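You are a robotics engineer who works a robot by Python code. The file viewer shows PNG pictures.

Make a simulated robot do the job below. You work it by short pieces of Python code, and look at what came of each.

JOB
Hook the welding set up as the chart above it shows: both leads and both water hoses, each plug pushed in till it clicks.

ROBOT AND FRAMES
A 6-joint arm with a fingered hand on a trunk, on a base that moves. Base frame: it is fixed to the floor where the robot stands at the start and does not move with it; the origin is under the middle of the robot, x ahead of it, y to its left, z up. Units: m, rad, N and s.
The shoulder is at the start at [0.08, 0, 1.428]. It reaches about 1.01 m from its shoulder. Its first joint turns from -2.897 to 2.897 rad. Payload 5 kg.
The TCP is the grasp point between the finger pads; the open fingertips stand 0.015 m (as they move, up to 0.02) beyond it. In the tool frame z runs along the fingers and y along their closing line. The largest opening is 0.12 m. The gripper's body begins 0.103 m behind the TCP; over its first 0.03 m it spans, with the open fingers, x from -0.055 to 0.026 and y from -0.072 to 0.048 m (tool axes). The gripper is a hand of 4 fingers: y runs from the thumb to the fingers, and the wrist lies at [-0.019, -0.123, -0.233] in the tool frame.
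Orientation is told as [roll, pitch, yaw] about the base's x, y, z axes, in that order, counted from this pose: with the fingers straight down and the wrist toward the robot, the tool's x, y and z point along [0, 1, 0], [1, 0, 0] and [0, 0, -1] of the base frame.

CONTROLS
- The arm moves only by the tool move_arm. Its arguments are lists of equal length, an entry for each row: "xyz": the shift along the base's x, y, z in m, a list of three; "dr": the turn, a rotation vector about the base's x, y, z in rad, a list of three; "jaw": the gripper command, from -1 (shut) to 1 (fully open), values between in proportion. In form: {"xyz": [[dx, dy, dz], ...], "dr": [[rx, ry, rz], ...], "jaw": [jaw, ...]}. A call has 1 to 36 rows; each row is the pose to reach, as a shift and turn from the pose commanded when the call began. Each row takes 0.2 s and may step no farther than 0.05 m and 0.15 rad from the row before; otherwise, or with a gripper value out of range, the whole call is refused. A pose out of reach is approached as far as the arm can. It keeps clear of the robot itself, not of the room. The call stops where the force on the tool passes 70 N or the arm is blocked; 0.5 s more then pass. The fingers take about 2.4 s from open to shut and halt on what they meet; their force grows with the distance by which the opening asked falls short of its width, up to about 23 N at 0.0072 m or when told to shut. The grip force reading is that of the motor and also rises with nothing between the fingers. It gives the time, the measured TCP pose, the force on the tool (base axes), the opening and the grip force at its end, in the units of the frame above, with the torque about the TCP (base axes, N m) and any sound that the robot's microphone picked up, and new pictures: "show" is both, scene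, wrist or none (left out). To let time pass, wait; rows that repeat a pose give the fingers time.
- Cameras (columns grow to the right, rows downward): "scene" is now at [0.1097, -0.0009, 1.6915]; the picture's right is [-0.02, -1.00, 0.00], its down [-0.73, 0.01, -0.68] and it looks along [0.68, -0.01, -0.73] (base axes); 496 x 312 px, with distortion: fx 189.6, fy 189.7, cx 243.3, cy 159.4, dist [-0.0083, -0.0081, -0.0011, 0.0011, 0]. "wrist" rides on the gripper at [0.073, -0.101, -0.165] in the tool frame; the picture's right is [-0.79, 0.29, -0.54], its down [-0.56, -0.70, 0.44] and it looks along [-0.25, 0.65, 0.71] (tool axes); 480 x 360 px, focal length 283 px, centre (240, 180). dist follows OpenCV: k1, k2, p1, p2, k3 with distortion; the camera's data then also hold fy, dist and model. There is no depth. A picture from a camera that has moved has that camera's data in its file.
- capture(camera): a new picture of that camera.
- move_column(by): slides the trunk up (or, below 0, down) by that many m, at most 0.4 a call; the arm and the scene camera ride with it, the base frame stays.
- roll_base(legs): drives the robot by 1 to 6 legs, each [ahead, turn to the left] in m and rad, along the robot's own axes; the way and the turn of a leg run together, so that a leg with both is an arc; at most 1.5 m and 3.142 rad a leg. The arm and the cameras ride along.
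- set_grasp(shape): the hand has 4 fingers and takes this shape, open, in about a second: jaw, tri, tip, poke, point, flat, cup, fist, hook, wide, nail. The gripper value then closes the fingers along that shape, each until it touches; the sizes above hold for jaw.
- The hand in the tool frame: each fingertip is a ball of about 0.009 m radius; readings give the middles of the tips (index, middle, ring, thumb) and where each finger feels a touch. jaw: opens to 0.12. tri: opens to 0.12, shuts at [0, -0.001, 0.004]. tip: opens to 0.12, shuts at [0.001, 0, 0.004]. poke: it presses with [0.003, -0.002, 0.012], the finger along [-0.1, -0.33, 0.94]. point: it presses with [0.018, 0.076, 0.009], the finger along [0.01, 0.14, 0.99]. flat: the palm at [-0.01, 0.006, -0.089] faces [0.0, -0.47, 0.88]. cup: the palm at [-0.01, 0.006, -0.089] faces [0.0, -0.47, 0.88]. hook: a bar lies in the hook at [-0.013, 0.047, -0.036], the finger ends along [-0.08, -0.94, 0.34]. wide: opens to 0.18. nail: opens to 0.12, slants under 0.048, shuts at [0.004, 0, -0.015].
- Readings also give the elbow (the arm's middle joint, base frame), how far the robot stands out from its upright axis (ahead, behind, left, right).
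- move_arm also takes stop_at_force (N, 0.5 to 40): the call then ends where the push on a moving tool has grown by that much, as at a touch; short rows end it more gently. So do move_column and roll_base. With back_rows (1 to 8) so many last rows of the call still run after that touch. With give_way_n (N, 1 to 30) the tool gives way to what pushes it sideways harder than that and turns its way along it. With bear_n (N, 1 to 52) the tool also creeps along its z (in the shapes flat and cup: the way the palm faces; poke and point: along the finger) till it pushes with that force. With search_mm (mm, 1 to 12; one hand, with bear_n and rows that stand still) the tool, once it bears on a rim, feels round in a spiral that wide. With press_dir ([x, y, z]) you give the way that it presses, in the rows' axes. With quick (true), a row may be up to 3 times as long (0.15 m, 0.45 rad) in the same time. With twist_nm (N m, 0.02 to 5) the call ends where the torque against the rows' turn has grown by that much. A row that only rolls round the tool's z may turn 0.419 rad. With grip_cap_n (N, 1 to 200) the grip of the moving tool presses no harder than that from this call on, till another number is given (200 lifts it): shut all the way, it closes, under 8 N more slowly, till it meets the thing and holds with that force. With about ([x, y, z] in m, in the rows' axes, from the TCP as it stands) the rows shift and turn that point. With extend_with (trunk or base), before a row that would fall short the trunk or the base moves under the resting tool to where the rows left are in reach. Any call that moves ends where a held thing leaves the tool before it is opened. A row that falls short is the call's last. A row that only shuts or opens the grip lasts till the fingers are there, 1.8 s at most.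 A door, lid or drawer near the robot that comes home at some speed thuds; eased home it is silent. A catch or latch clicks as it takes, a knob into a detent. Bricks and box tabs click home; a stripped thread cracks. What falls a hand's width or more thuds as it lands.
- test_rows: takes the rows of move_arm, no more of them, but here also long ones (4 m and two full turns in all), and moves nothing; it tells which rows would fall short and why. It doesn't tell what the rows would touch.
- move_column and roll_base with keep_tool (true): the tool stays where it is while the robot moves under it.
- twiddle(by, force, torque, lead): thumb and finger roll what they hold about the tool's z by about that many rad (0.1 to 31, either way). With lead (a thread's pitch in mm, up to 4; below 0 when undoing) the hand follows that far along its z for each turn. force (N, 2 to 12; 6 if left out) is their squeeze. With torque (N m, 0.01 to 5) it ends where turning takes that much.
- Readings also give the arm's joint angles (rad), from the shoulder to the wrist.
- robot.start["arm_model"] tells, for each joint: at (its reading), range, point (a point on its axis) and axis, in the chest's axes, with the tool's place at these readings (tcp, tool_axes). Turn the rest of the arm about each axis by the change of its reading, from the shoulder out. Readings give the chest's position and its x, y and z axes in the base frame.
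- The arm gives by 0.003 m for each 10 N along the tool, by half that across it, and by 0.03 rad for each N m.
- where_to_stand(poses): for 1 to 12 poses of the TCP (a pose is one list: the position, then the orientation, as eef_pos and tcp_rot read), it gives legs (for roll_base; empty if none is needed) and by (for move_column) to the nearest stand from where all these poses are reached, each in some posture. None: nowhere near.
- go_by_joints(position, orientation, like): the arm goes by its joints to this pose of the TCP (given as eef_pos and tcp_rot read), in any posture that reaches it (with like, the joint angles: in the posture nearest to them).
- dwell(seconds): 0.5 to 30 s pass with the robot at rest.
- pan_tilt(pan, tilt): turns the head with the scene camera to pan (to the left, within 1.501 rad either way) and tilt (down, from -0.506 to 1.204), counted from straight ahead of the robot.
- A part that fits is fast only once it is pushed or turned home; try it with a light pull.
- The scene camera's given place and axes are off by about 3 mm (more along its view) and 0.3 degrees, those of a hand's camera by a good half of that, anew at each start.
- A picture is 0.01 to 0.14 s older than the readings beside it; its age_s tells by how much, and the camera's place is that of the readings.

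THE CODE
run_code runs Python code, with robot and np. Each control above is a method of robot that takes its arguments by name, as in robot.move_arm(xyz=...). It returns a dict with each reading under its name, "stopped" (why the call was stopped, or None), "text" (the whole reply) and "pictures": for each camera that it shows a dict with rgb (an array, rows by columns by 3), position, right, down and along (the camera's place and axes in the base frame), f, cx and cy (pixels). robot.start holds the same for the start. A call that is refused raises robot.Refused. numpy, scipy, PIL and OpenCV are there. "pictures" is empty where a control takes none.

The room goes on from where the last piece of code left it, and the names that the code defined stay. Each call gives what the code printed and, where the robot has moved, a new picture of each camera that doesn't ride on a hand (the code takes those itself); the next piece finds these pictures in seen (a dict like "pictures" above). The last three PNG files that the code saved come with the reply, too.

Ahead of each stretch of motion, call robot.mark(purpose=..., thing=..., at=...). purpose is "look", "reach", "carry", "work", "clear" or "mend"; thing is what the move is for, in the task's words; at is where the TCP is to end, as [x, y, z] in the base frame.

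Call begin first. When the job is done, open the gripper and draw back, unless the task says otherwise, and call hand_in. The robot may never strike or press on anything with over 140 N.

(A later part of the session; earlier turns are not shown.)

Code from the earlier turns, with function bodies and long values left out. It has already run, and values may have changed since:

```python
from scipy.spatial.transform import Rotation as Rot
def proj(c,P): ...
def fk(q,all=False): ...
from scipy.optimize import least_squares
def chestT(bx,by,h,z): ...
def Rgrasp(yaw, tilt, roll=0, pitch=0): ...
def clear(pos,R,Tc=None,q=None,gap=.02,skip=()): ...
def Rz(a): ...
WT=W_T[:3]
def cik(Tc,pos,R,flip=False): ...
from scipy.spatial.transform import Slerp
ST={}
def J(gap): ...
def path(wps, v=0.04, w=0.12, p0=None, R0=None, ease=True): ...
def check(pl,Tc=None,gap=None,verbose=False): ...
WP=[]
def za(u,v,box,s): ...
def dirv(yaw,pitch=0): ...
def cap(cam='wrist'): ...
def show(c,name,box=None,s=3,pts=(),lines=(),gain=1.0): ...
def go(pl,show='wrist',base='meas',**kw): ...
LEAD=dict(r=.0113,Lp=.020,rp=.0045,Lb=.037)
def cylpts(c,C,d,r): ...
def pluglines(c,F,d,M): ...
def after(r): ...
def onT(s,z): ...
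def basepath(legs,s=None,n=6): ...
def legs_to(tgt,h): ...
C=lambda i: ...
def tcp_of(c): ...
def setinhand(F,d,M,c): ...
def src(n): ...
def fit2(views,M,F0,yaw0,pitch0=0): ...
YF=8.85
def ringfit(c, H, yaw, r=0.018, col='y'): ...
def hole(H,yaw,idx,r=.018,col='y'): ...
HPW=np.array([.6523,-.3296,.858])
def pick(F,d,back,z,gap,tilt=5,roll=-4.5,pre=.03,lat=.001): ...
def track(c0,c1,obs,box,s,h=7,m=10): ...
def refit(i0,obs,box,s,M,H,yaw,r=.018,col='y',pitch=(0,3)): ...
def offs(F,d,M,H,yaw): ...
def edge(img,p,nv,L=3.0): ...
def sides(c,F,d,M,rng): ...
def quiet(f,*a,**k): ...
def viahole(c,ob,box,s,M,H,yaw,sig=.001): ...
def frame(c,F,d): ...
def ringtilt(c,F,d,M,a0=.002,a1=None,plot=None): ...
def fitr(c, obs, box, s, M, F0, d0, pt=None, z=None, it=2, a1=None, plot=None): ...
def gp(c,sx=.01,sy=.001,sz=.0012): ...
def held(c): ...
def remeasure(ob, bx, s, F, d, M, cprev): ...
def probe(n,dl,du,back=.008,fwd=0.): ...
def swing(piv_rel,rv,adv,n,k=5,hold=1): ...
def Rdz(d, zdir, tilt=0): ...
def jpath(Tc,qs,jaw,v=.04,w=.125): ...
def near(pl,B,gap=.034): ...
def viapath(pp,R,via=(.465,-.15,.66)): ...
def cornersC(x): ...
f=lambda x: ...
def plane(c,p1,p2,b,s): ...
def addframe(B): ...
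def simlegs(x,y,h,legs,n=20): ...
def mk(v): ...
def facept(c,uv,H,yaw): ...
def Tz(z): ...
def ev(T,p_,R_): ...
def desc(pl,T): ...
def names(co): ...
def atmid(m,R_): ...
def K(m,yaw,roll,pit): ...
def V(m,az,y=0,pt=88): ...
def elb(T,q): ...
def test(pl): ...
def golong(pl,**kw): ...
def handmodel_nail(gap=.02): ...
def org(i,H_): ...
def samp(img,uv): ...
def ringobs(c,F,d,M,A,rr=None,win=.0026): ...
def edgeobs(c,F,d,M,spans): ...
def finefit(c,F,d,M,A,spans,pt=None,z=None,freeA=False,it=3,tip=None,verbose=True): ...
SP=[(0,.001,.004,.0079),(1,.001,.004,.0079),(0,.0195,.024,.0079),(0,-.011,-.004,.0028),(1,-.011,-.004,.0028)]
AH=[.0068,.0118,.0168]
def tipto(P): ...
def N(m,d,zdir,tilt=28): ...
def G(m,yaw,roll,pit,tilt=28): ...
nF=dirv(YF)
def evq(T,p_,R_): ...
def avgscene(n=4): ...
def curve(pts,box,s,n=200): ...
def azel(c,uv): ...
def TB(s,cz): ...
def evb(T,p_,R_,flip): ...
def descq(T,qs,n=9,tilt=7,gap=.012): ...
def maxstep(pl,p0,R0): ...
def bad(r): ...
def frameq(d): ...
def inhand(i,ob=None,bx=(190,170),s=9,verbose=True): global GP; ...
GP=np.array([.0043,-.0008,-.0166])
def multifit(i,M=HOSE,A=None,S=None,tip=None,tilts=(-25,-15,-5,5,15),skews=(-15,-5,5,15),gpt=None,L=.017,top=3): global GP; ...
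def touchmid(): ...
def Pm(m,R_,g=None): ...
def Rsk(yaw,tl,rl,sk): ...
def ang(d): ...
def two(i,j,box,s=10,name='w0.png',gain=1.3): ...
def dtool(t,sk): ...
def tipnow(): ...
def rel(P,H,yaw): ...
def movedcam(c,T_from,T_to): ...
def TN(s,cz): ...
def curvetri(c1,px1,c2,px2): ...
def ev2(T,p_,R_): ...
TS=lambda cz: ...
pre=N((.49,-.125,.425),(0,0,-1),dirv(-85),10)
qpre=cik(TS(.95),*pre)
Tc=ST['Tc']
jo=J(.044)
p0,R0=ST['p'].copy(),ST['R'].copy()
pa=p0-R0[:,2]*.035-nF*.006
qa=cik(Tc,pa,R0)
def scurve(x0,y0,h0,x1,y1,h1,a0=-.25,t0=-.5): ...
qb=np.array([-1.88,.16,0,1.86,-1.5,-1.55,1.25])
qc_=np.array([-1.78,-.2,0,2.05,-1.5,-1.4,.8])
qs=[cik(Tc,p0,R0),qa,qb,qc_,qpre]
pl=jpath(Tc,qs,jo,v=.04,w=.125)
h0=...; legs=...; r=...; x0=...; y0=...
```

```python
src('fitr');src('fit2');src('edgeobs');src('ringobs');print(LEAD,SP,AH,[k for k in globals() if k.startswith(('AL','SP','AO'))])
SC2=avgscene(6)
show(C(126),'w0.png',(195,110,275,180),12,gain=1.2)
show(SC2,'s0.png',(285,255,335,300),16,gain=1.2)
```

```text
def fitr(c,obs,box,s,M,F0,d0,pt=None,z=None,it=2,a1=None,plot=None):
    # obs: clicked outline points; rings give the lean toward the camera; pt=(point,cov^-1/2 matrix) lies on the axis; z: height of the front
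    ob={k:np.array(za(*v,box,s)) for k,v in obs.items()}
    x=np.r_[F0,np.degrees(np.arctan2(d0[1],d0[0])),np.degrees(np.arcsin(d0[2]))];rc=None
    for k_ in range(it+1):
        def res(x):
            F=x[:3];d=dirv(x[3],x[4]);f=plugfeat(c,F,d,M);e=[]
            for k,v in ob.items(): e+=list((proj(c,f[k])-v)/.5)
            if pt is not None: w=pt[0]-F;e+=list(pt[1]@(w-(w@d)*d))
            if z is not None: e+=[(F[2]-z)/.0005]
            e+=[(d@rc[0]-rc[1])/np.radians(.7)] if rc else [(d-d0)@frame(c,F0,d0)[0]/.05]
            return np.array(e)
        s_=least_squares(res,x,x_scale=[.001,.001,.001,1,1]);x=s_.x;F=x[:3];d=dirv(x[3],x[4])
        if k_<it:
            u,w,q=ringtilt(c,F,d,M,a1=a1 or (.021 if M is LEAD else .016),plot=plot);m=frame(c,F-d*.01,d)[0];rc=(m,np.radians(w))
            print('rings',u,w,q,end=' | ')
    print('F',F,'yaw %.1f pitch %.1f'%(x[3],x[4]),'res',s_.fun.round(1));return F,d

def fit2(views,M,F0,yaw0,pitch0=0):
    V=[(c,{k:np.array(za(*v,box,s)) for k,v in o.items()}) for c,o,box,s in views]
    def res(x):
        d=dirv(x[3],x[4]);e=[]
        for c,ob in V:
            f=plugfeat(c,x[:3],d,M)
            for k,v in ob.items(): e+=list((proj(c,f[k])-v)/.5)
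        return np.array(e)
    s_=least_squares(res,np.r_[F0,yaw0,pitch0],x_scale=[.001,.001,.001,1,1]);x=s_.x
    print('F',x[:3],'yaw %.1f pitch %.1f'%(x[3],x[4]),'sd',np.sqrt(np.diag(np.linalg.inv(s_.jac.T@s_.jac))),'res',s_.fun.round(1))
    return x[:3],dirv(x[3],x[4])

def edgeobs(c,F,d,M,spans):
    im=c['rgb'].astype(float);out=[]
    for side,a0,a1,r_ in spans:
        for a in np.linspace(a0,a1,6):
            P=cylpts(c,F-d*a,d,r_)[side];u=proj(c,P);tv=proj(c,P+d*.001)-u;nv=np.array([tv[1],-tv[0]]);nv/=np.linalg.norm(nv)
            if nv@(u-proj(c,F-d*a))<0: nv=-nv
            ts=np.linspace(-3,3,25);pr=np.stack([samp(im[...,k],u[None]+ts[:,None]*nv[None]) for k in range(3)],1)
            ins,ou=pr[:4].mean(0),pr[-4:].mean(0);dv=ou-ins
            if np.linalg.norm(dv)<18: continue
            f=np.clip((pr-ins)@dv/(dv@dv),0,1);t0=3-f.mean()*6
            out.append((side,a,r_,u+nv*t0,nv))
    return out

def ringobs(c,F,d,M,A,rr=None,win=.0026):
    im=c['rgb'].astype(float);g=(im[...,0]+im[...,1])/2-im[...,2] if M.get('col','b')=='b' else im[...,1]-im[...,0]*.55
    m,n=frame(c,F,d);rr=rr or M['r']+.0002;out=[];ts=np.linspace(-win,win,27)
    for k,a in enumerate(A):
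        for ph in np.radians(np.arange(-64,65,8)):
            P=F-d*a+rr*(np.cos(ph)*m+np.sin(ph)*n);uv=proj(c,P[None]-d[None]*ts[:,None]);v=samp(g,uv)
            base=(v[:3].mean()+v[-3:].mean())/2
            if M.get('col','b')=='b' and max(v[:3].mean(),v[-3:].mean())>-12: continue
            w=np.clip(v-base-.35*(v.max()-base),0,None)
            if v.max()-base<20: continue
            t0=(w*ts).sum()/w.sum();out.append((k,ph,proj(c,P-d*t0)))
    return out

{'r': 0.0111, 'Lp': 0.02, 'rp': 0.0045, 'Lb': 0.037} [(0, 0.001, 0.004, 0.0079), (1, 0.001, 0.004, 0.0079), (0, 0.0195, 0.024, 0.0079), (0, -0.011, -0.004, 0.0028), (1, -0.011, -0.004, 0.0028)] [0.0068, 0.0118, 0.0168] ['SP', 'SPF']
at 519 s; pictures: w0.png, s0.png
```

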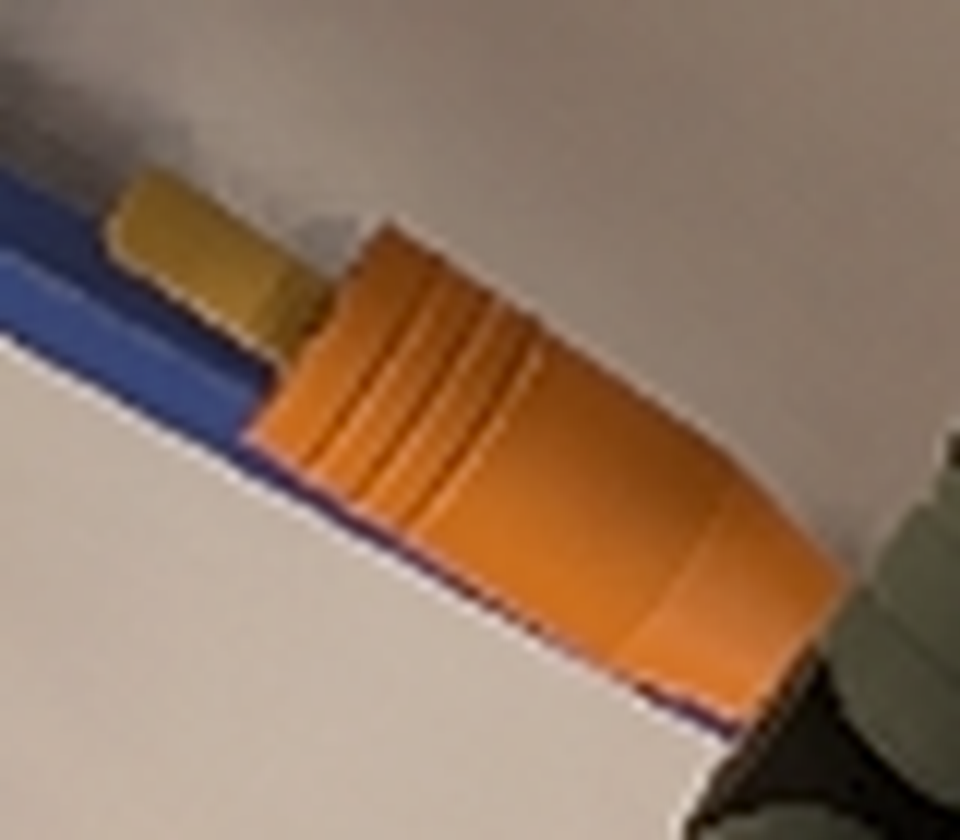

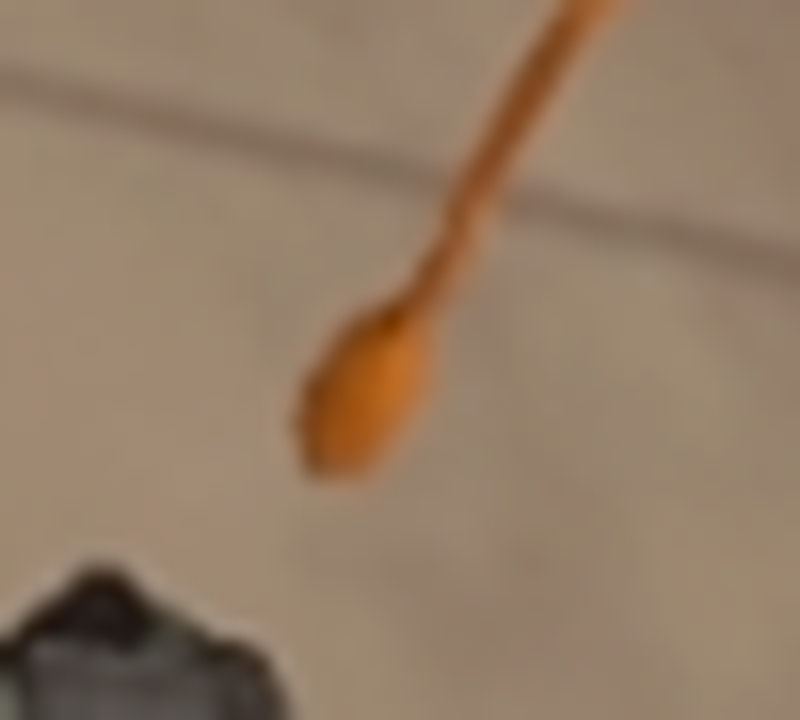

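```python
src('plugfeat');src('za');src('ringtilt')
bw=(195,110,275,180);bs=(285,255,335,300);b7=(20,170,110,240)
def fitaxis(obs,F0,d0):
    # obs: (cam,pixel,distance behind front,sigma)
    u=np.cross(d0,[1,0.3,0]);u/=np.linalg.norm(u);v=np.cross(d0,u)
    def D(x): d=d0+x[3]*u+x[4]*v;return d/np.linalg.norm(d)
    s=least_squares(lambda x:np.concatenate([(proj(c,x[:3]-D(x)*a)-np.array(px))/sg for c,px,a,sg in obs]),np.r_[F0,0,0],x_scale=[.001]*3+[.02]*2)
    print(s.x[:3],D(s.x),ang(D(s.x)),s.fun.round(1));return s.x[:3],D(s.x)
c6=C(126)
obs=[(c6,za(316,328,bw,12),0,.5),(c6,za(126,202,bw,12),-.02,.6),(c6,za(672,560,bw,12),.037,.6),
     (SC2,za(342,435,bs,16),.003,.7),(SC2,za(405,320,bs,16),.061,.7),(C(117),za(245,492,b7,10),.003,1.5),(C(117),za(365,397,b7,10),.061,1.5)]
F,d=fitaxis(obs,np.array([.616,-.163,.39]),np.array([0,0,-1.]))
FO,dO=F,d
show(c6,'w0.png',bw,12,lines=pluglines(c6,F,d,LEAD))
```

```text
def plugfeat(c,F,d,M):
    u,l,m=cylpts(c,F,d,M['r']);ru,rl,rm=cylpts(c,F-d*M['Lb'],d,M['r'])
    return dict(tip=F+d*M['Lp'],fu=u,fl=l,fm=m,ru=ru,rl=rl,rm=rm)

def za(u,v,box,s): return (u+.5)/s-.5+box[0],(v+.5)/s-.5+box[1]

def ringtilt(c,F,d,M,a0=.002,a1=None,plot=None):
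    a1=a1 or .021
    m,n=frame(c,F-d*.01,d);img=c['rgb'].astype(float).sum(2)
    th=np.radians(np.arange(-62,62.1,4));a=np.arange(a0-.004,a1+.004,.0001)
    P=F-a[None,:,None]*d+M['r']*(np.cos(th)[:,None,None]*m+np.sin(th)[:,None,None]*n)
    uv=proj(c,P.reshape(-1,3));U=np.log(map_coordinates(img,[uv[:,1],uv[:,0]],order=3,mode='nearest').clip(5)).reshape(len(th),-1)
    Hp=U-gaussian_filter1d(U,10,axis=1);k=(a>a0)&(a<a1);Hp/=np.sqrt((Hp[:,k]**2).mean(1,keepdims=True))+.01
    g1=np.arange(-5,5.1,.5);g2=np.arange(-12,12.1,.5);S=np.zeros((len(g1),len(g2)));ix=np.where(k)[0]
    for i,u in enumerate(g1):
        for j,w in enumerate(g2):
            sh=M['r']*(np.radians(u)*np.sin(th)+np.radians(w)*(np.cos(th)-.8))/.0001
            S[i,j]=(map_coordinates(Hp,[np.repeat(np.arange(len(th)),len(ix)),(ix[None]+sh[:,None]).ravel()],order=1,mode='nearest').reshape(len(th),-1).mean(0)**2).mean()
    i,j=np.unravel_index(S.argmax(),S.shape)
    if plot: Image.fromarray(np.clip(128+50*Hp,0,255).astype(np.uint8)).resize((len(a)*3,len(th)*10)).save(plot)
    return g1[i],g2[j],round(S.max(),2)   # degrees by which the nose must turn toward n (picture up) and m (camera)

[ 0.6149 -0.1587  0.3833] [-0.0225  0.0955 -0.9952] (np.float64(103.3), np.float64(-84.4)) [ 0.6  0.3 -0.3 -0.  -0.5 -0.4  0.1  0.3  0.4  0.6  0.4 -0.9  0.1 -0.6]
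at 519 s; pictures: w0.png
```

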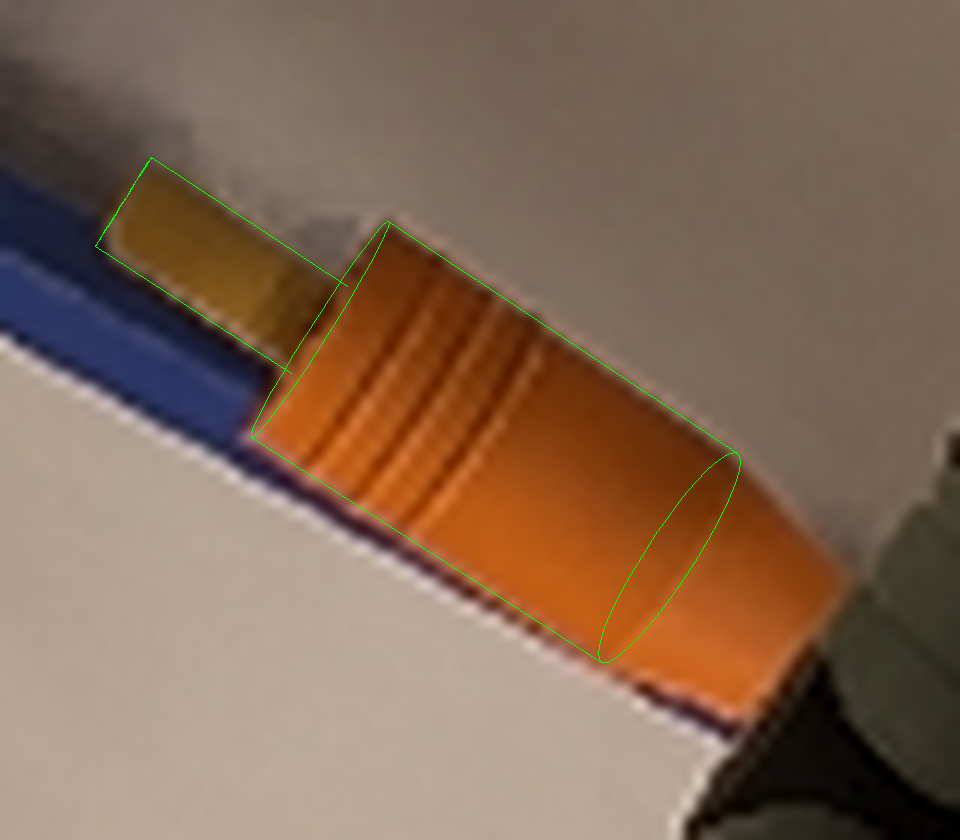

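```python
GL=np.array([.004,-.0005,-.017])
Tc=ST['Tc'];jo=J(.044)
Rg=Rdz(dO,dirv(-82),4);pg,_=Pm(FO-dO*.027,Rg,GL)
pp=pg-Rg[:,2]*.055
pl=path([((.54,-.115,.415),Slerp([0,1],Rot.from_matrix([ST['R'],Rg]))(.5).as_matrix(),jo),(pp,Rg,jo)],v=.03,w=.08);check(pl,gap=.044);ok=test(pl+[(pg,Rg,jo)])
print(cik(Tc,pg,Rg).round(2))
if ok:
    r=go(pl+[pl[-1]]);c=C(len(WP)-1);show(c,'w0.png',(170,130,290,250),8,lines=pluglines(c,FO,dO,LEAD))
```

```text
rows 6 joint margin 0.69 at 0 clear (0.25, 'fore', 'table') at 5 max dq 0.06 end q [-1.54 -0.2   0.    1.69 -1.46 -0.98  0.09]
every row is in reach
[-1.36 -0.19  0.    1.66 -1.48 -0.79  0.1 ]
{'stopped': None, 'time': 520.1, 'eef_pos': [0.6117, -0.1252, 0.4202], 'force': [-0.6, -0.3, -0.2], 'torque': [-0.01, 0.0, 0.02], 'finger_gap': 0.0433, 'grasp_force': 0.1, "joints allow a turn about the tool's z of": [1.571, -2.269]}
tips [0.0025, 0.0309, -0.0146] [0.0028, -0.0322, -0.0164] q [-1.546, -0.194, 0.0, 1.686, -1.454, -0.984, 0.093]
err [ 0.0007 -0.0004 -0.0002] [-0.1215  0.095  -0.3213]
WP 127
at 520 s; pictures: scene, w.png, w0.png
```

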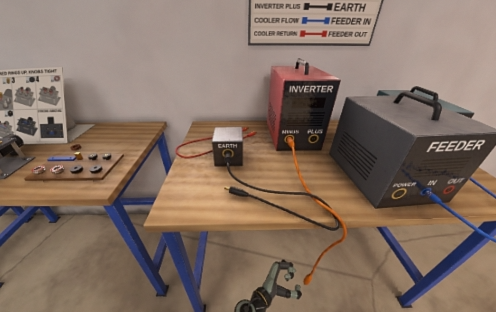

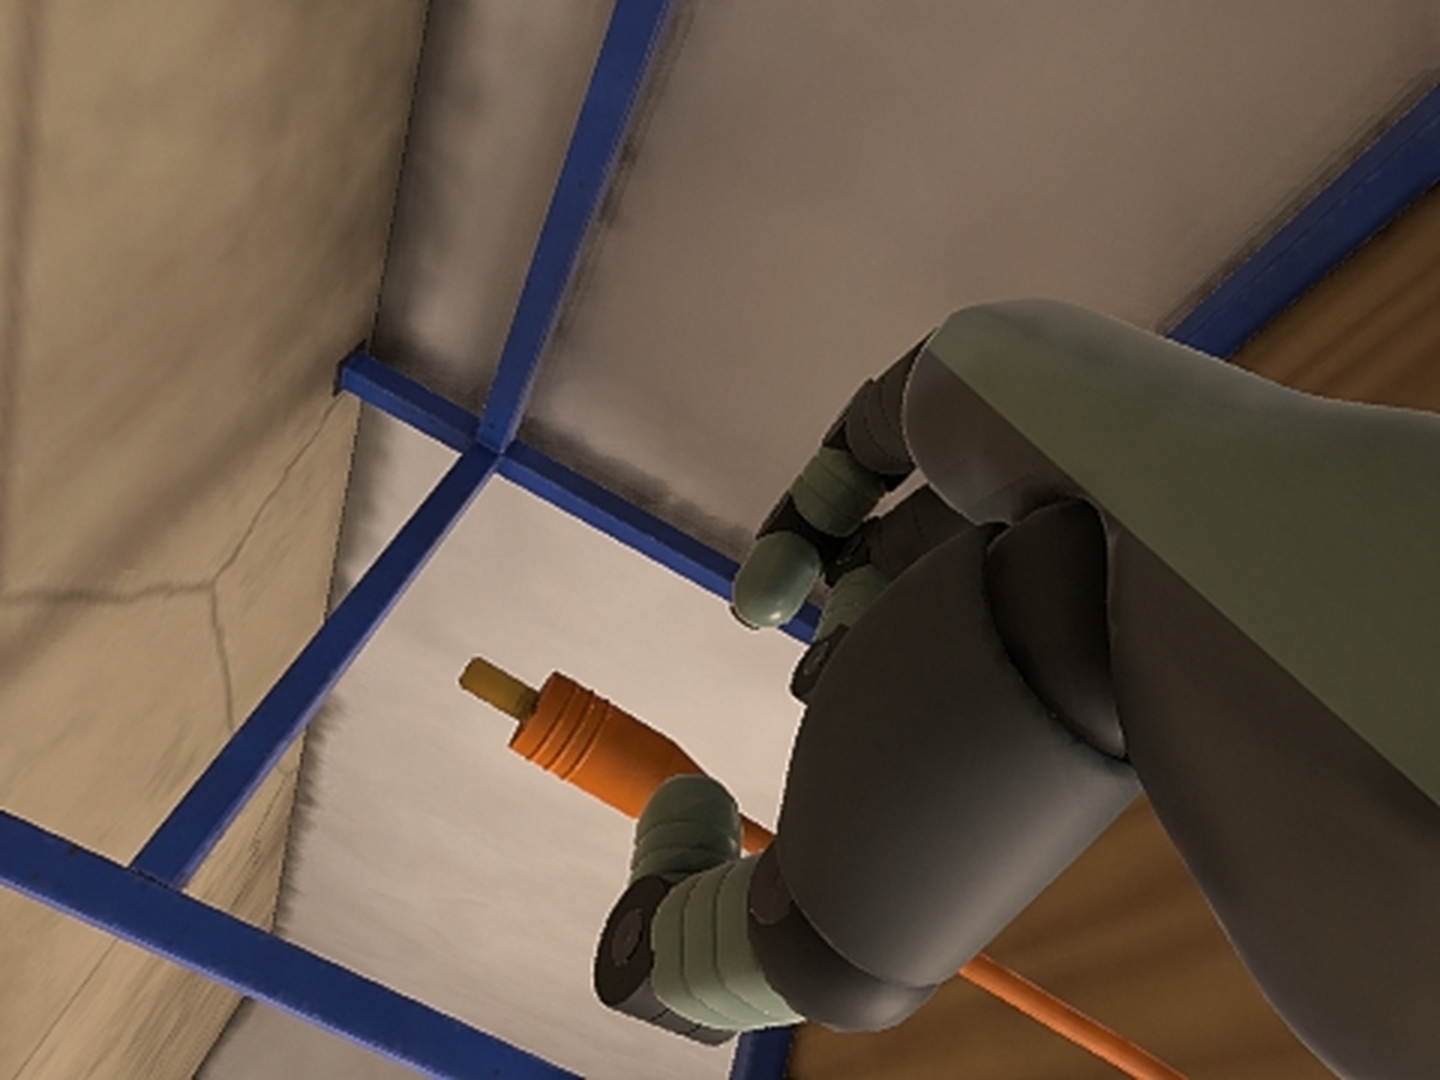

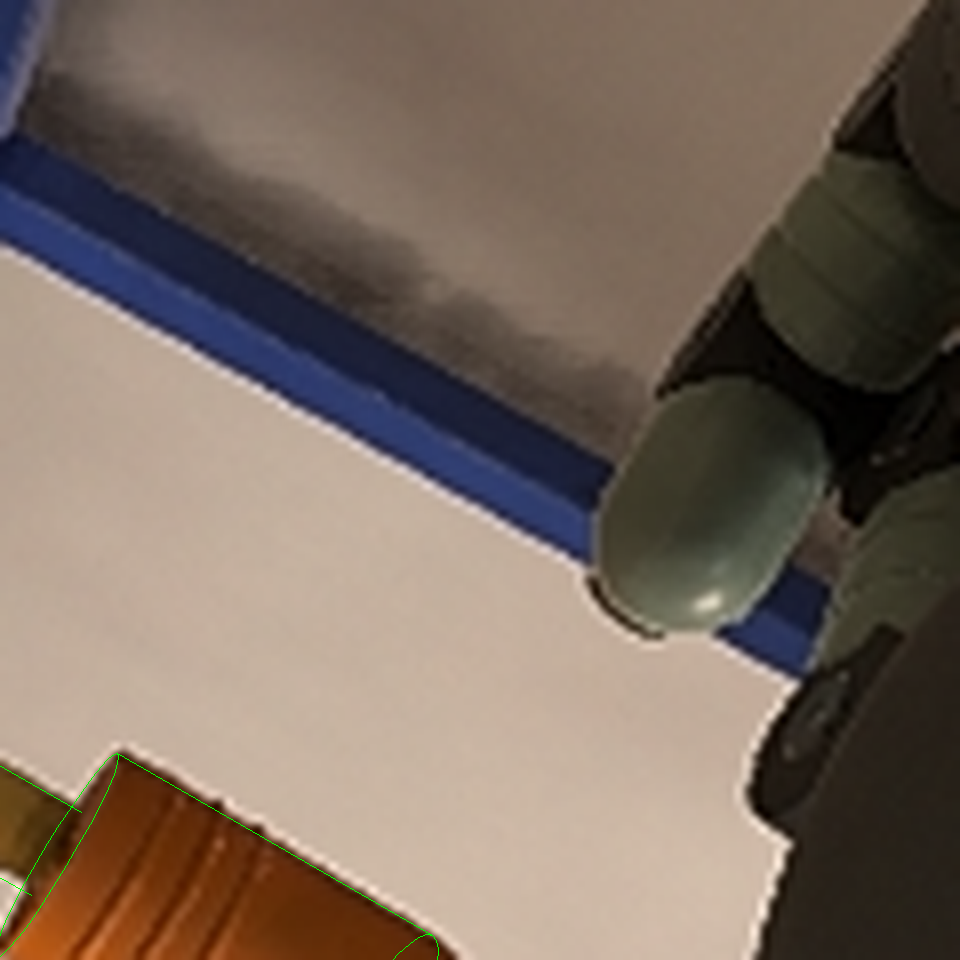

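```python
c7=C(127);b27=(145,205,235,285)
show(c7,'w0.png',b27,11,lines=pluglines(c7,FO,dO,LEAD))
SPL=[(0,.001,.005,.0111),(1,.001,.005,.0111),(0,.02,.035,.0111),(1,.02,.033,.0111),(0,-.016,-.004,.0045),(1,-.016,-.004,.0045)]
def edgefit(views,F,d,M,it=3,pt=None):
    # views: (cam,spans,[(pixel,a,sigma)])
    u=np.cross(d,[1,0.3,0.2]);u/=np.linalg.norm(u);v=np.cross(d,u);d0=d
    def D(x): e=d0+x[3]*u+x[4]*v;return e/np.linalg.norm(e)
    x=np.r_[F,0,0]
    for _ in range(it):
        eo=[edgeobs(c,x[:3],D(x),M,sp) for c,sp,_ in views]
        def res(y):
            F_,d_=y[:3],D(y);e=[]
            for (c,sp,pts),E in zip(views,eo):
                for side,a,r_,uv,nv in E: e.append((proj(c,cylpts(c,F_-d_*a,d_,r_)[side])-uv)@nv/.7)
                for px,a,sg in pts: e+=list((proj(c,F_-d_*a)-np.array(px))/sg)
            if pt is not None: w=pt[0]-F_;e+=list(pt[1]@(w-(w@d_)*d_))
            return np.array(e)
        s=least_squares(res,x,x_scale=[.001]*3+[.02]*2,loss='soft_l1');x=s.x
    print(x[:3],D(x),ang(D(x)),'n',[len(e) for e in eo],'rms %.2f'%np.sqrt((s.fun**2).mean()),np.sqrt(np.diag(np.linalg.inv(s.jac.T@s.jac))).round(4));return x[:3],D(x)
F,d=edgefit([(c6,SPL,[(za(316,328,bw,12),0,.5)]),(c7,SPL,[])],FO,dO,LEAD)
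```

```text
[ 0.6166 -0.1603  0.3829] [-0.0088  0.0992 -0.995 ] (np.float64(95.0), np.float64(-84.3)) n [36, 36] rms 0.47 [0.0003 0.0004 0.0005 0.0293 0.0125]
at 520 s; pictures: w0.png
```

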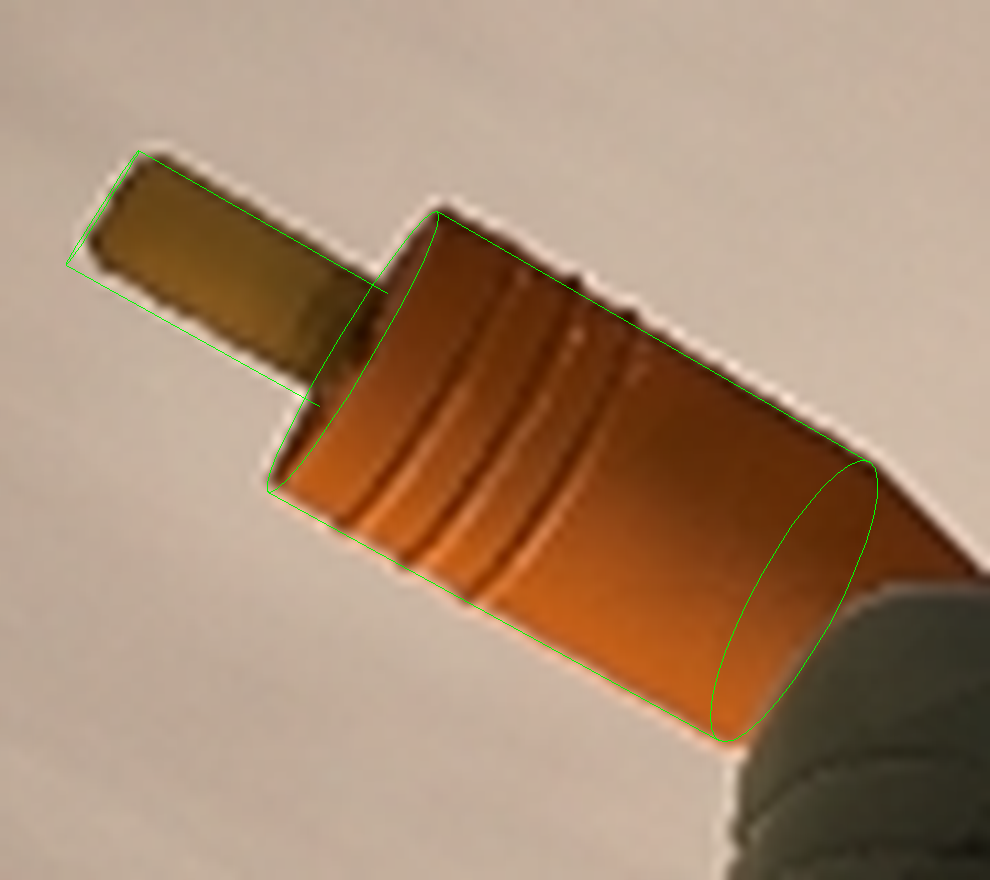

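```python
def darkobs(c,F,d,M,A,win=.0022,phs=range(-56,57,8)):
    im=np.log(c['rgb'].astype(float).sum(2)+10);m,n=frame(c,F,d);rr=M['r']+.0002;out=[];ts=np.linspace(-win,win,23)
    for k,a in enumerate(A):
        for ph in np.radians(list(phs)):
            P=F-d*a+rr*(np.cos(ph)*m+np.sin(ph)*n);uv=proj(c,P[None]-d[None]*ts[:,None]);v=samp(im,uv)
            v=v-np.polyval(np.polyfit(ts,v,1),ts);w=np.clip(-v-.45*(-v).max(),0,None)
            if (-v).max()<.05: continue
            t0=(w*ts).sum()/w.sum();out.append((k,ph,proj(c,P-d*t0)))
    return out
def leadfit(views,F,d,A,rad=(.0111,.0045),free=False,it=3,pt=None,M=LEAD,ro=darkobs,phs=range(-56,57,8),z=None):
    u=np.cross(d,[1,0.3,0.2]);u/=np.linalg.norm(u);v=np.cross(d,u);d0=d
    def D(x): e=d0+x[3]*u+x[4]*v;return e/np.linalg.norm(e)
    x=np.r_[F,0,0,rad,A];x0=x.copy()
    for _ in range(it):
        eo=[edgeobs(c,x[:3],D(x),M,sp) for c,sp,_ in views];rr=[ro(c,x[:3],D(x),M,x[7:],phs=phs) for c,_,_ in views]
        def res(y):
            F_,d_=y[:3],D(y);e=[]
            for (c,sp,pts),E,RO in zip(views,eo,rr):
                for side,a,r_,uv,nv in E: e.append((proj(c,cylpts(c,F_-d_*a,d_,y[5] if a>0 else y[6])[side])-uv)@nv/.6)
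                m,n=frame(c,F_,d_);tv=proj(c,F_+d_*.001)-proj(c,F_);tv/=np.linalg.norm(tv)
                for k,ph,uv in RO: e.append((proj(c,F_-d_*y[7+k]+(M['r']+.0002)*(np.cos(ph)*m+np.sin(ph)*n))-uv)@tv/.35)
                for px,a,sg in pts: e+=list((proj(c,F_-d_*a)-np.array(px))/sg)
            e+=list((y[5:]-x0[5:])/(.002 if free else .00004))
            if pt is not None: w=pt[0]-F_;e+=list(pt[1]@(w-(w@d_)*d_))
            if z is not None: e+=[(F_[2]-z)/.0002]
            return np.array(e)
        s=least_squares(res,x,x_scale=[.001]*3+[.02]*2+[.001]*(len(x)-5),loss='soft_l1');x=s.x
    print(x[:3],D(x),ang(D(x)),x[5:],'n',[len(e) for e in eo],[len(e) for e in rr],'rms %.2f'%np.sqrt((s.fun**2).mean()),np.sqrt(np.diag(np.linalg.inv(s.jac.T@s.jac)))[:5].round(4));return x[:3],D(x),x[5:7],x[7:]
for A0 in([.0065,.0115,.0165],[.0075,.0125,.0175]):
    F,d,RL,AL=leadfit([(c6,SPL,[(za(316,328,bw,12),0,.4)]),(c7,SPL,[(za(357,350,b27,11),0,.4)])],FO,dO,A0,free=True)
for cc in(c6,c7): leadfit([(cc,SPL,[])],F,d,AL,RL)
```

```text
[ 0.6162 -0.1597  0.3832] [ 0.0021  0.098  -0.9952] (np.float64(88.8), np.float64(-84.4)) [0.0113 0.0045 0.0055 0.0105 0.0154] n [36, 36] [45, 45] rms 0.76 [0.0003 0.0003 0.0003 0.0166 0.0076]
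[ 0.6162 -0.1598  0.3832] [ 0.0026  0.0972 -0.9953] (np.float64(88.4), np.float64(-84.4)) [0.0113 0.0045 0.0055 0.0105 0.0155] n [36, 36] [45, 45] rms 0.80 [0.0003 0.0003 0.0003 0.0168 0.0077]
[ 0.6127 -0.1574  0.3826] [ 0.0017  0.0974 -0.9952] (np.float64(89.0), np.float64(-84.4)) [0.0113 0.0045 0.0056 0.0105 0.0155] n [36] [45] rms 0.45 [0.0023 0.0018 0.0003 0.0272 0.0194]
[ 0.6167 -0.1604  0.3836] [ 0.0157  0.067  -0.9976] (np.float64(76.8), np.float64(-86.1)) [0.0113 0.0045 0.0055 0.0105 0.0155] n [36] [45] rms 0.48 [0.001  0.0015 0.0003 0.0244 0.0083]
at 520 s; pictures: none, as the robot has not moved
```

```python
FO,dO=np.array([.6162,-.1597,.3832]),np.array([0,.098,-.9952])
Rg=Rdz(dO,dirv(-82),4);pg,_=Pm(FO-dO*.027,Rg,GL)
robot.mark(purpose='reach',thing='orange lead free plug',at=list(map(float,pg)))
pl=path([(pg,Rg,J(.038))],v=.016,w=.05)+[(pg,Rg,J(.038))]
r=go(pl,show='none');print(ST['R'].T@(FO-dO*.027-ST['p']))
r=go([(pg,Rg,-1)]*3);print(r['text'])
c=C(len(WP)-1);show(c,'w0.png',(180,160,290,280),8,lines=pluglines(c,FO,dO,LEAD))
```

```text
{'stopped': None, 'time': 521.5, 'eef_pos': [0.6191, -0.1794, 0.4106], 'force': [-0.2, -0.2, -1.0], 'torque': [0.01, -0.02, -0.02], 'finger_gap': 0.0379, 'grasp_force': 0.1, "joints allow a turn about the tool's z of": [1.745, -3.142]}
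tips [0.0027, 0.0275, -0.0148] [0.0032, -0.0296, -0.0172] q [-1.36, -0.19, 0.0, 1.648, -1.504, -0.789, 0.141]
err [-0.      0.0001 -0.0006] [-0.1713  0.3059  0.0773]
[ 0.0034 -0.0005 -0.017 ]
{'stopped': None, 'time': 522.7, 'eef_pos': [0.6185, -0.1789, 0.4111], 'force': [-0.1, 0.0, 0.0], 'mean force': [0.02, -0.34, 0.01], 'torque': [0.02, -0.02, 0.05], 'finger_gap': 0.0197, 'grasp_force': 8.0, 'touch': [[0.0041, 0.01, -0.0149], None, None, [0.0032, -0.0134, -0.0146]], "joints allow a turn about the tool's z of": [1.745, -3.142]}
tips [0.0038, 0.0171, -0.0141] [0.0032, -0.0224, -0.0158] q [-1.358, -0.192, 0.0, 1.653, -1.501, -0.785, 0.147]
err [-0.0006  0.0006 -0.0001] [ 0.298  -0.1484  0.1975]
WP 128
time: 522.7
eef_pos: [0.6185, -0.1789, 0.4111]
tcp_rot: [-1.399, -0.017, 0.143]
force: [-0.1, 0.0, 0.0]
mean force: [0.02, -0.34, 0.01]
torque: [0.02, -0.02, 0.05]
finger_gap: 0.0197
grasp_force: 8.0
shape: nail
fingertips: [[0.0038, 0.0171, -0.0141], [-0.012, -0.0037, -0.0561], [-0.0325, -0.0086, -0.0648], [0.0032, -0.0224, -0.0158]]
touch: [[0.0041, 0.01, -0.0149], -, -, [0.0032, -0.0134, -0.0146]]
joint angles: [-1.358, -0.192, 0.0, 1.653, -1.501, -0.785, 0.147]
elbow: [0.1306, 0.023, 0.542]
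joints allow a turn about the tool's z of: [1.745, -3.142]
trunk travel left (down, up): [-0.231, 0.609]
robot x, y, heading: [0.1536, 0.1029, -1.35]
stands out: [0.376, 0.296, 0.464, 0.338]
chest position: [0.1534, 0.1021, 0.9513]
chest axes: [[0.2255, -0.9742, 0.0], [0.9742, 0.2255, -0.0001], [0.0001, 0.0, 1.0]]
head pan, tilt: [1.4, 0.599]
at 523 s; pictures: scene, w.png, w0.png
```

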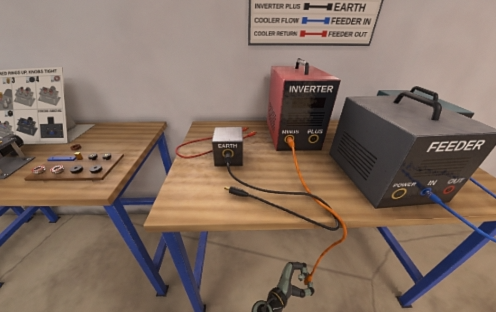

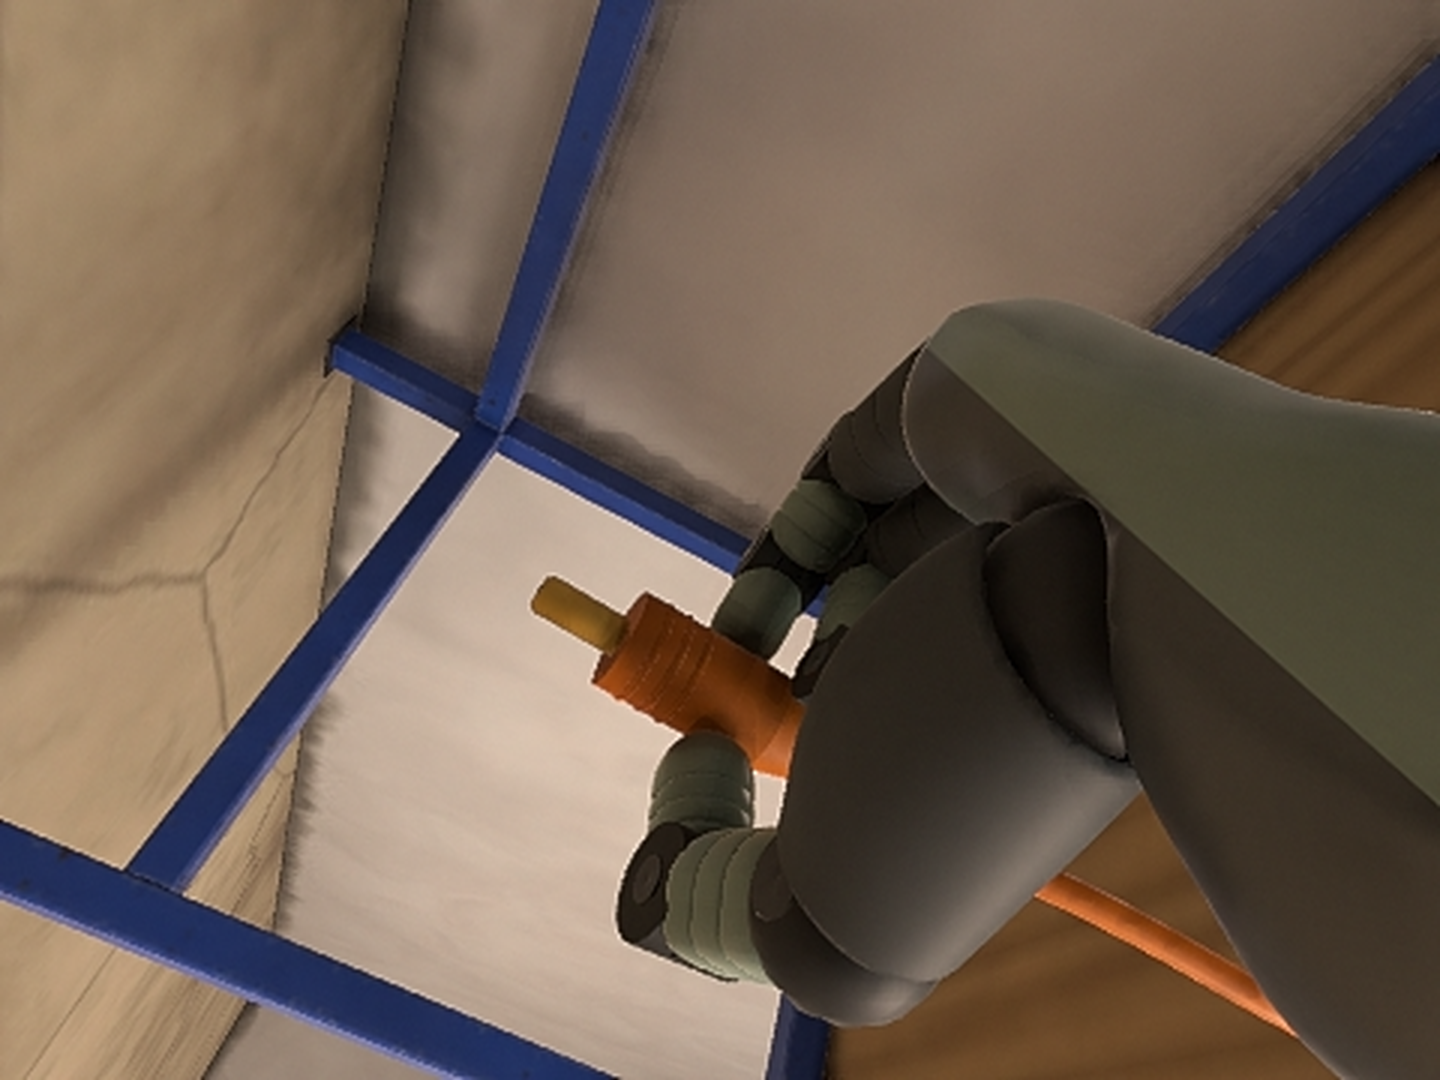

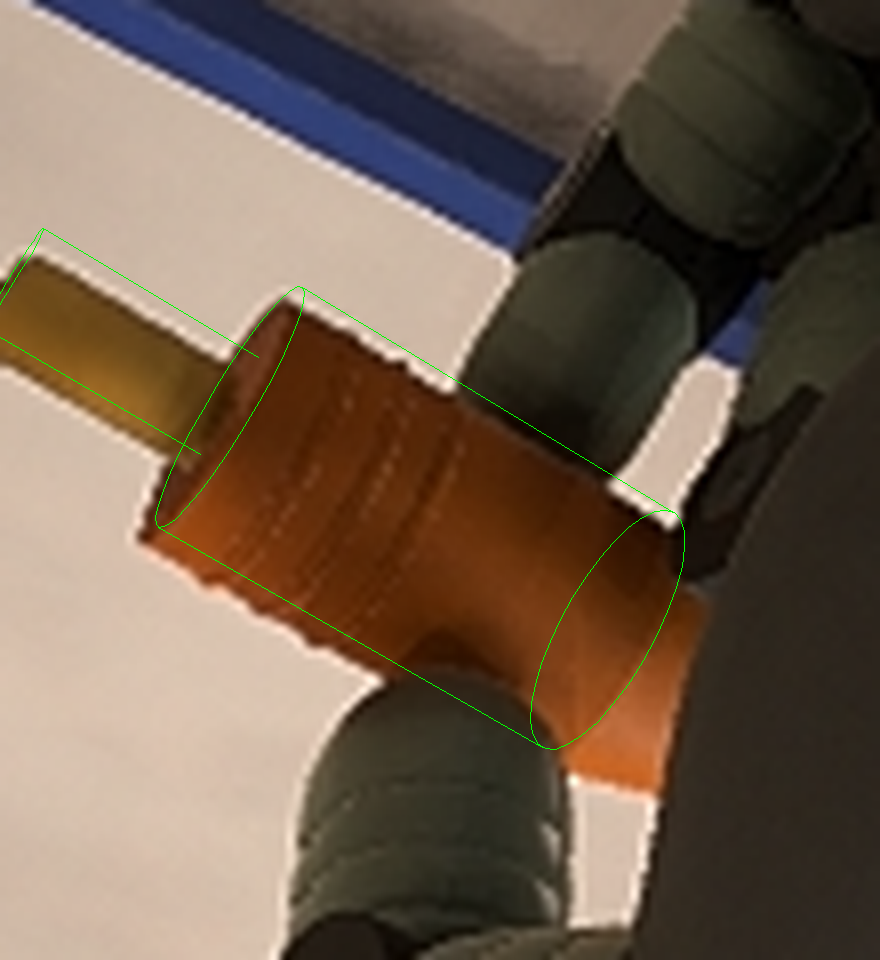

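```python
bx_,by_,h_=ST['r']['robot x, y, heading'];TS=lambda cz:chestT(bx_,by_,h_,cz)
R0=ST['R'];
def GL_(m,yaw,roll,pit,tilt=4): return Pm(m,Rgrasp(yaw,tilt,roll,pit),GL)
# roll of the present grasp in this parametrisation
for yaw in(-20,0,8):
    print(yaw,[ (rl,round(np.degrees(Rot.from_matrix(Rgrasp(yaw,4,rl,-90)@R0.T).magnitude()))) for rl in(-110,-100,-90,-80,-70,-60)])
for m,pit,rl in[((.55,-.24,.47),-68,-78),((.52,-.28,.56),-42,-70),((.50,-.31,.66),-22,-60),((.50,-.33,.76),-10,-48),((.51,-.345,.85),0,-36),(HPW-nF*.075,0,-30)]:
  for yaw in(-12,) if pit<0 else (YF,):
    P=GL_(m,yaw,rl,pit);print(np.round(m,2),pit,rl,'wrist',(P[0]+P[1]@WT).round(2),clear(*P)[0],[round(ev2(TS(cz),*P),2) for cz in(.95,1.0,1.05,1.1,1.15,1.2,1.25,1.3,1.35)])
P=(ST['p'],ST['R']);print([round(ev2(TS(cz),*P),2) for cz in(.95,1.0,1.05,1.1,1.15,1.2,1.25,1.3,1.35)])
```

```text
-20 [(-110, 10), (-100, 19), (-90, 29), (-80, 39), (-70, 49), (-60, 59)]
0 [(-110, 13), (-100, 6), (-90, 10), (-80, 19), (-70, 29), (-60, 39)]
8 [(-110, 21), (-100, 11), (-90, 6), (-80, 12), (-70, 21), (-60, 31)]
[ 0.55 -0.24  0.47] -68 -78 wrist [0.52 0.01 0.48] (0.213, 'palm', 'table') [np.float64(0.52), np.float64(0.56), np.float64(0.62), np.float64(0.56), -9, -9, -9, -9, -9]
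[ 0.52 -0.28  0.56] -42 -70 wrist [ 0.52 -0.03  0.55] (0.134, 'palm', 'table') [np.float64(0.52), np.float64(0.53), np.float64(0.56), 0.56, 0.52, np.float64(0.34), -9, -9, -9]
[ 0.5  -0.31  0.66] -22 -60 wrist [ 0.52 -0.06  0.68] (0.067, 'wrist', 'table') [0.49, 0.59, np.float64(0.57), np.float64(0.56), 0.56, 0.54, 0.52, 0.49, -9]
[ 0.5  -0.33  0.76] -10 -48 wrist [ 0.52 -0.09  0.82] (-0.029, 'cam', 'table') [0.3, 0.36, 0.44, 0.52, 0.54, 0.56, 0.57, 0.59, 0.6]
[ 0.51 -0.34  0.85] 0 -36 wrist [ 0.44 -0.13  0.95] (0.104, 'cam', 'table') [0.04, 0.05, 0.09, 0.14, 0.22, 0.31, np.float64(0.39), np.float64(0.3), np.float64(0.27)]
[ 0.58 -0.34  0.86] 0 -30 wrist [ 0.51 -0.14  0.98] (0.057, 'palm', 'feed') [0.14, 0.23, 0.26, 0.3, 0.36, 0.43, 0.52, 0.63, np.float64(0.71)]
[np.float64(0.41), np.float64(0.44), np.float64(0.49), np.float64(0.57), np.float64(0.22), -9, -9, -9, -9]
at 523 s; pictures: none, as the robot has not moved
```

```python
czs=(.95,1.05,1.15,1.25,1.35,1.45)
def rep(m,yaw,rl,pit,czs=czs):
    P=GL_(m,yaw,rl,pit);print(np.round(m,2),yaw,rl,pit,'wrist',(P[0]+P[1]@WT).round(2),clear(*P)[0],[float(round(ev2(TS(cz),*P),2)) for cz in czs])
for m,yaw,rl,pit in[((.56,-.12,.46),12,-85,-65),((.52,-.09,.55),15,-70,-40),((.50,-.06,.66),18,-50,-20),((.50,-.04,.76),20,-35,-5),((.50,-.04,.76),35,-20,-5),((.50,-.04,.76),50,-10,-5),((.50,-.04,.87),20,-30,8),((.50,-.04,.87),45,-10,8),((.52,-.08,.97),15,-30,18),((.54,-.17,1.0),5,-30,18),((.55,-.28,.96),-5,-30,10),(HPW-nF*.075,YF,-30,0)]:
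    rep(m,yaw,rl,pit)
```

```text
[ 0.56 -0.12  0.46] 12 -85 -65 wrist [0.41 0.08 0.45] (0.226, 'palm', 'table') [0.49, 0.5, 0.27, -9.0, -9.0, -9.0]
[ 0.52 -0.09  0.55] 15 -70 -40 wrist [0.4  0.13 0.54] (0.148, 'palm', 'table') [0.53, 0.47, 0.41, -9.0, -9.0, -9.0]
[ 0.5  -0.06  0.66] 18 -50 -20 wrist [0.4  0.16 0.71] (0.065, 'palm', 'table') [0.2, 0.24, 0.25, 0.27, 0.28, -9.0]
[ 0.5  -0.04  0.76] 20 -35 -5 wrist [0.4  0.16 0.87] (0.05, 'cam', 'table') [-0.06, 0.08, 0.15, 0.23, 0.27, 0.27]
[ 0.5  -0.04  0.76] 35 -20 -5 wrist [0.37 0.1  0.92] (0.052, 'knuck', 'table') [-0.23, -0.13, 0.06, 0.3, 0.59, 0.64]
[ 0.5  -0.04  0.76] 50 -10 -5 wrist [0.37 0.04 0.95] (0.041, 'knuck', 'table') [-0.45, -0.22, -0.05, 0.19, 0.32, 0.35]
[ 0.5  -0.04  0.87] 20 -30 8 wrist [0.38 0.14 0.99] (0.12, 'knuck', 'table') [-0.31, -0.15, -0.02, 0.18, 0.31, 0.34]
[ 0.5  -0.04  0.87] 45 -10 8 wrist [0.34 0.03 1.05] (0.101, 'knuck', 'table') [-0.71, -0.53, -0.28, -0.09, 0.15, 0.14]
[ 0.52 -0.08  0.97] 15 -30 18 wrist [0.39 0.11 1.08] (0.203, 'knuck', 'table') [-0.08, -0.17, -0.14, -0.0, 0.21, 0.46]
[ 0.54 -0.17  1.  ] 5 -30 18 wrist [0.45 0.04 1.11] (0.13, 'knuck', 'feed') [0.01, -0.04, -0.04, 0.05, 0.23, 0.39]
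[ 0.55 -0.28  0.96] -5 -30 10 wrist [ 0.51 -0.06  1.08] (0.086, 'thumb', 'feed') [0.02, 0.09, 0.19, 0.3, 0.47, 0.54]
[ 0.58 -0.34  0.86] 8.85 -30 0 wrist [ 0.51 -0.14  0.98] (0.057, 'palm', 'feed') [0.14, 0.26, 0.36, 0.52, 0.71, 0.72]
at 523 s; pictures: none, as the robot has not moved
```

```python
robot.mark(purpose='carry',thing='orange lead plug to FEEDER POWER',at=[0.59,-0.35,0.845])
Tc=ST['Tc'];ST['jaw']=-1
qs=[cik(Tc,ST['p'],ST['R'])]+[cik(Tc,*GL_(*w)) for w in[((.565,-.125,.46),12,-84,-66),((.525,-.085,.58),16,-64,-30)]]
pl=[(ST['p'],ST['R'],-1)]*2+jpath(Tc,qs,-1,v=.03,w=.09);check(pl);ok=test(pl)
if ok:
    r=go(pl);print(r['fingertips'])
def inlead(i,gpt=None,tilts=(-20,-8,4,16,28),skews=(-12,0,12),L=.027,sp=None,A=None,rad=None,show_=True,ro=darkobs):
    global GP
    if gpt is not None: GP=np.array(gpt)
    import io,contextlib,warnings
    c=C(i);p_,R_=tcp_of(c);out=[];sp=sp or SPH
    for t in tilts:
        for sk in skews:
            dt=dtool(t,sk);b=io.StringIO()
            try:
                with contextlib.redirect_stdout(b),warnings.catch_warnings():
                    warnings.simplefilter('ignore');F,d,_,_=leadfit([(c,sp,[])],p_+R_@(GP+dt*L),R_@dt,AL if A is None else A,RL if rad is None else rad,pt=gp(c),it=4,ro=ro)
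            except Exception as e: continue
            s=b.getvalue();rms=float(s.split('rms')[1].split()[0]);nn=[int(x) for x in __import__('re').findall(r'\[(\d+)\]',s.split(' n ')[1])[:2]]
            if (R_.T@d)[0]>.5: out.append((rms-.02*sum(nn),rms,nn,F,d))
    out.sort(key=lambda x:x[0])
    for _,rms,nn,F,d in out[:3]:
        dt=R_.T@d;print(rms,nn,R_.T@(F-p_),'tilt %.1f skew %.1f'%(np.degrees(np.arcsin(dt[2])),-np.degrees(np.arctan2(dt[1],dt[0]))))
    F,d=out[0][3:];setinhand(F,d,LEAD,c);print('world',F,ang(d))
    if show_: show(c,'w0.png',(160,160,290,280),7,lines=pluglines(c,F,d,LEAD),gain=1.3)
    return c,F,d
SPH=[(0,.001,.004,.0111),(1,.001,.004,.0111),(0,.033,.036,.0111),(1,.017,.02,.0111),(0,-.016,-.004,.0045),(1,-.016,-.004,.0045)]
c,F,d=inlead(len(WP)-1,touchmid()+[0,0,-.002])
```

```text
rows 16 joint margin 0.45 at 15 clear (0.122, 'palm', 'table') at 15 max dq 0.13 end q [-1.78 -0.26  0.    2.06 -1.71 -1.55  0.85]
every row is in reach
{'stopped': None, 'time': 526.4, 'eef_pos': [0.5234, -0.1026, 0.5749], 'force': [0.0, -0.6, -1.6], 'torque': [-0.01, 0.04, -0.03], 'finger_gap': 0.0167, 'grasp_force': 22.8, 'touch': [[0.0042, 0.0099, -0.0159], None, None, [0.0031, -0.0125, -0.0157]], "joints allow a turn about the tool's z of": [0.873, -2.094]}
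tips [0.0051, 0.0155, -0.0148] [0.0031, -0.0202, -0.0172] q [-1.784, -0.258, 0.0, 2.053, -1.712, -1.56, 0.857]
err [ 0.0001 -0.0008 -0.0005] [ 0.068  -0.3348 -0.2293]
WP 129
[[0.0051, 0.0155, -0.0148], [-0.0109, -0.0027, -0.0684], [-0.0327, -0.0056, -0.078], [0.0031, -0.0202, -0.0172]]
1.49 [36, 44] [ 0.0333 -0.0054 -0.0148] tilt 4.3 skew 3.5
1.68 [36, 45] [ 0.0338 -0.0058 -0.0155] tilt 3.2 skew 4.3
1.65 [24, 44] [ 0.0312 -0.0024 -0.0115] tilt 11.6 skew 3.4
in hand F [ 0.0333 -0.0054 -0.0148] d [ 0.9953 -0.0602  0.0752] tilt 4.3 skew 3.5
world [ 0.546  -0.0764  0.5629] (np.float64(17.1), np.float64(-32.9))
at 526 s; pictures: scene, w.png, w0.png
```

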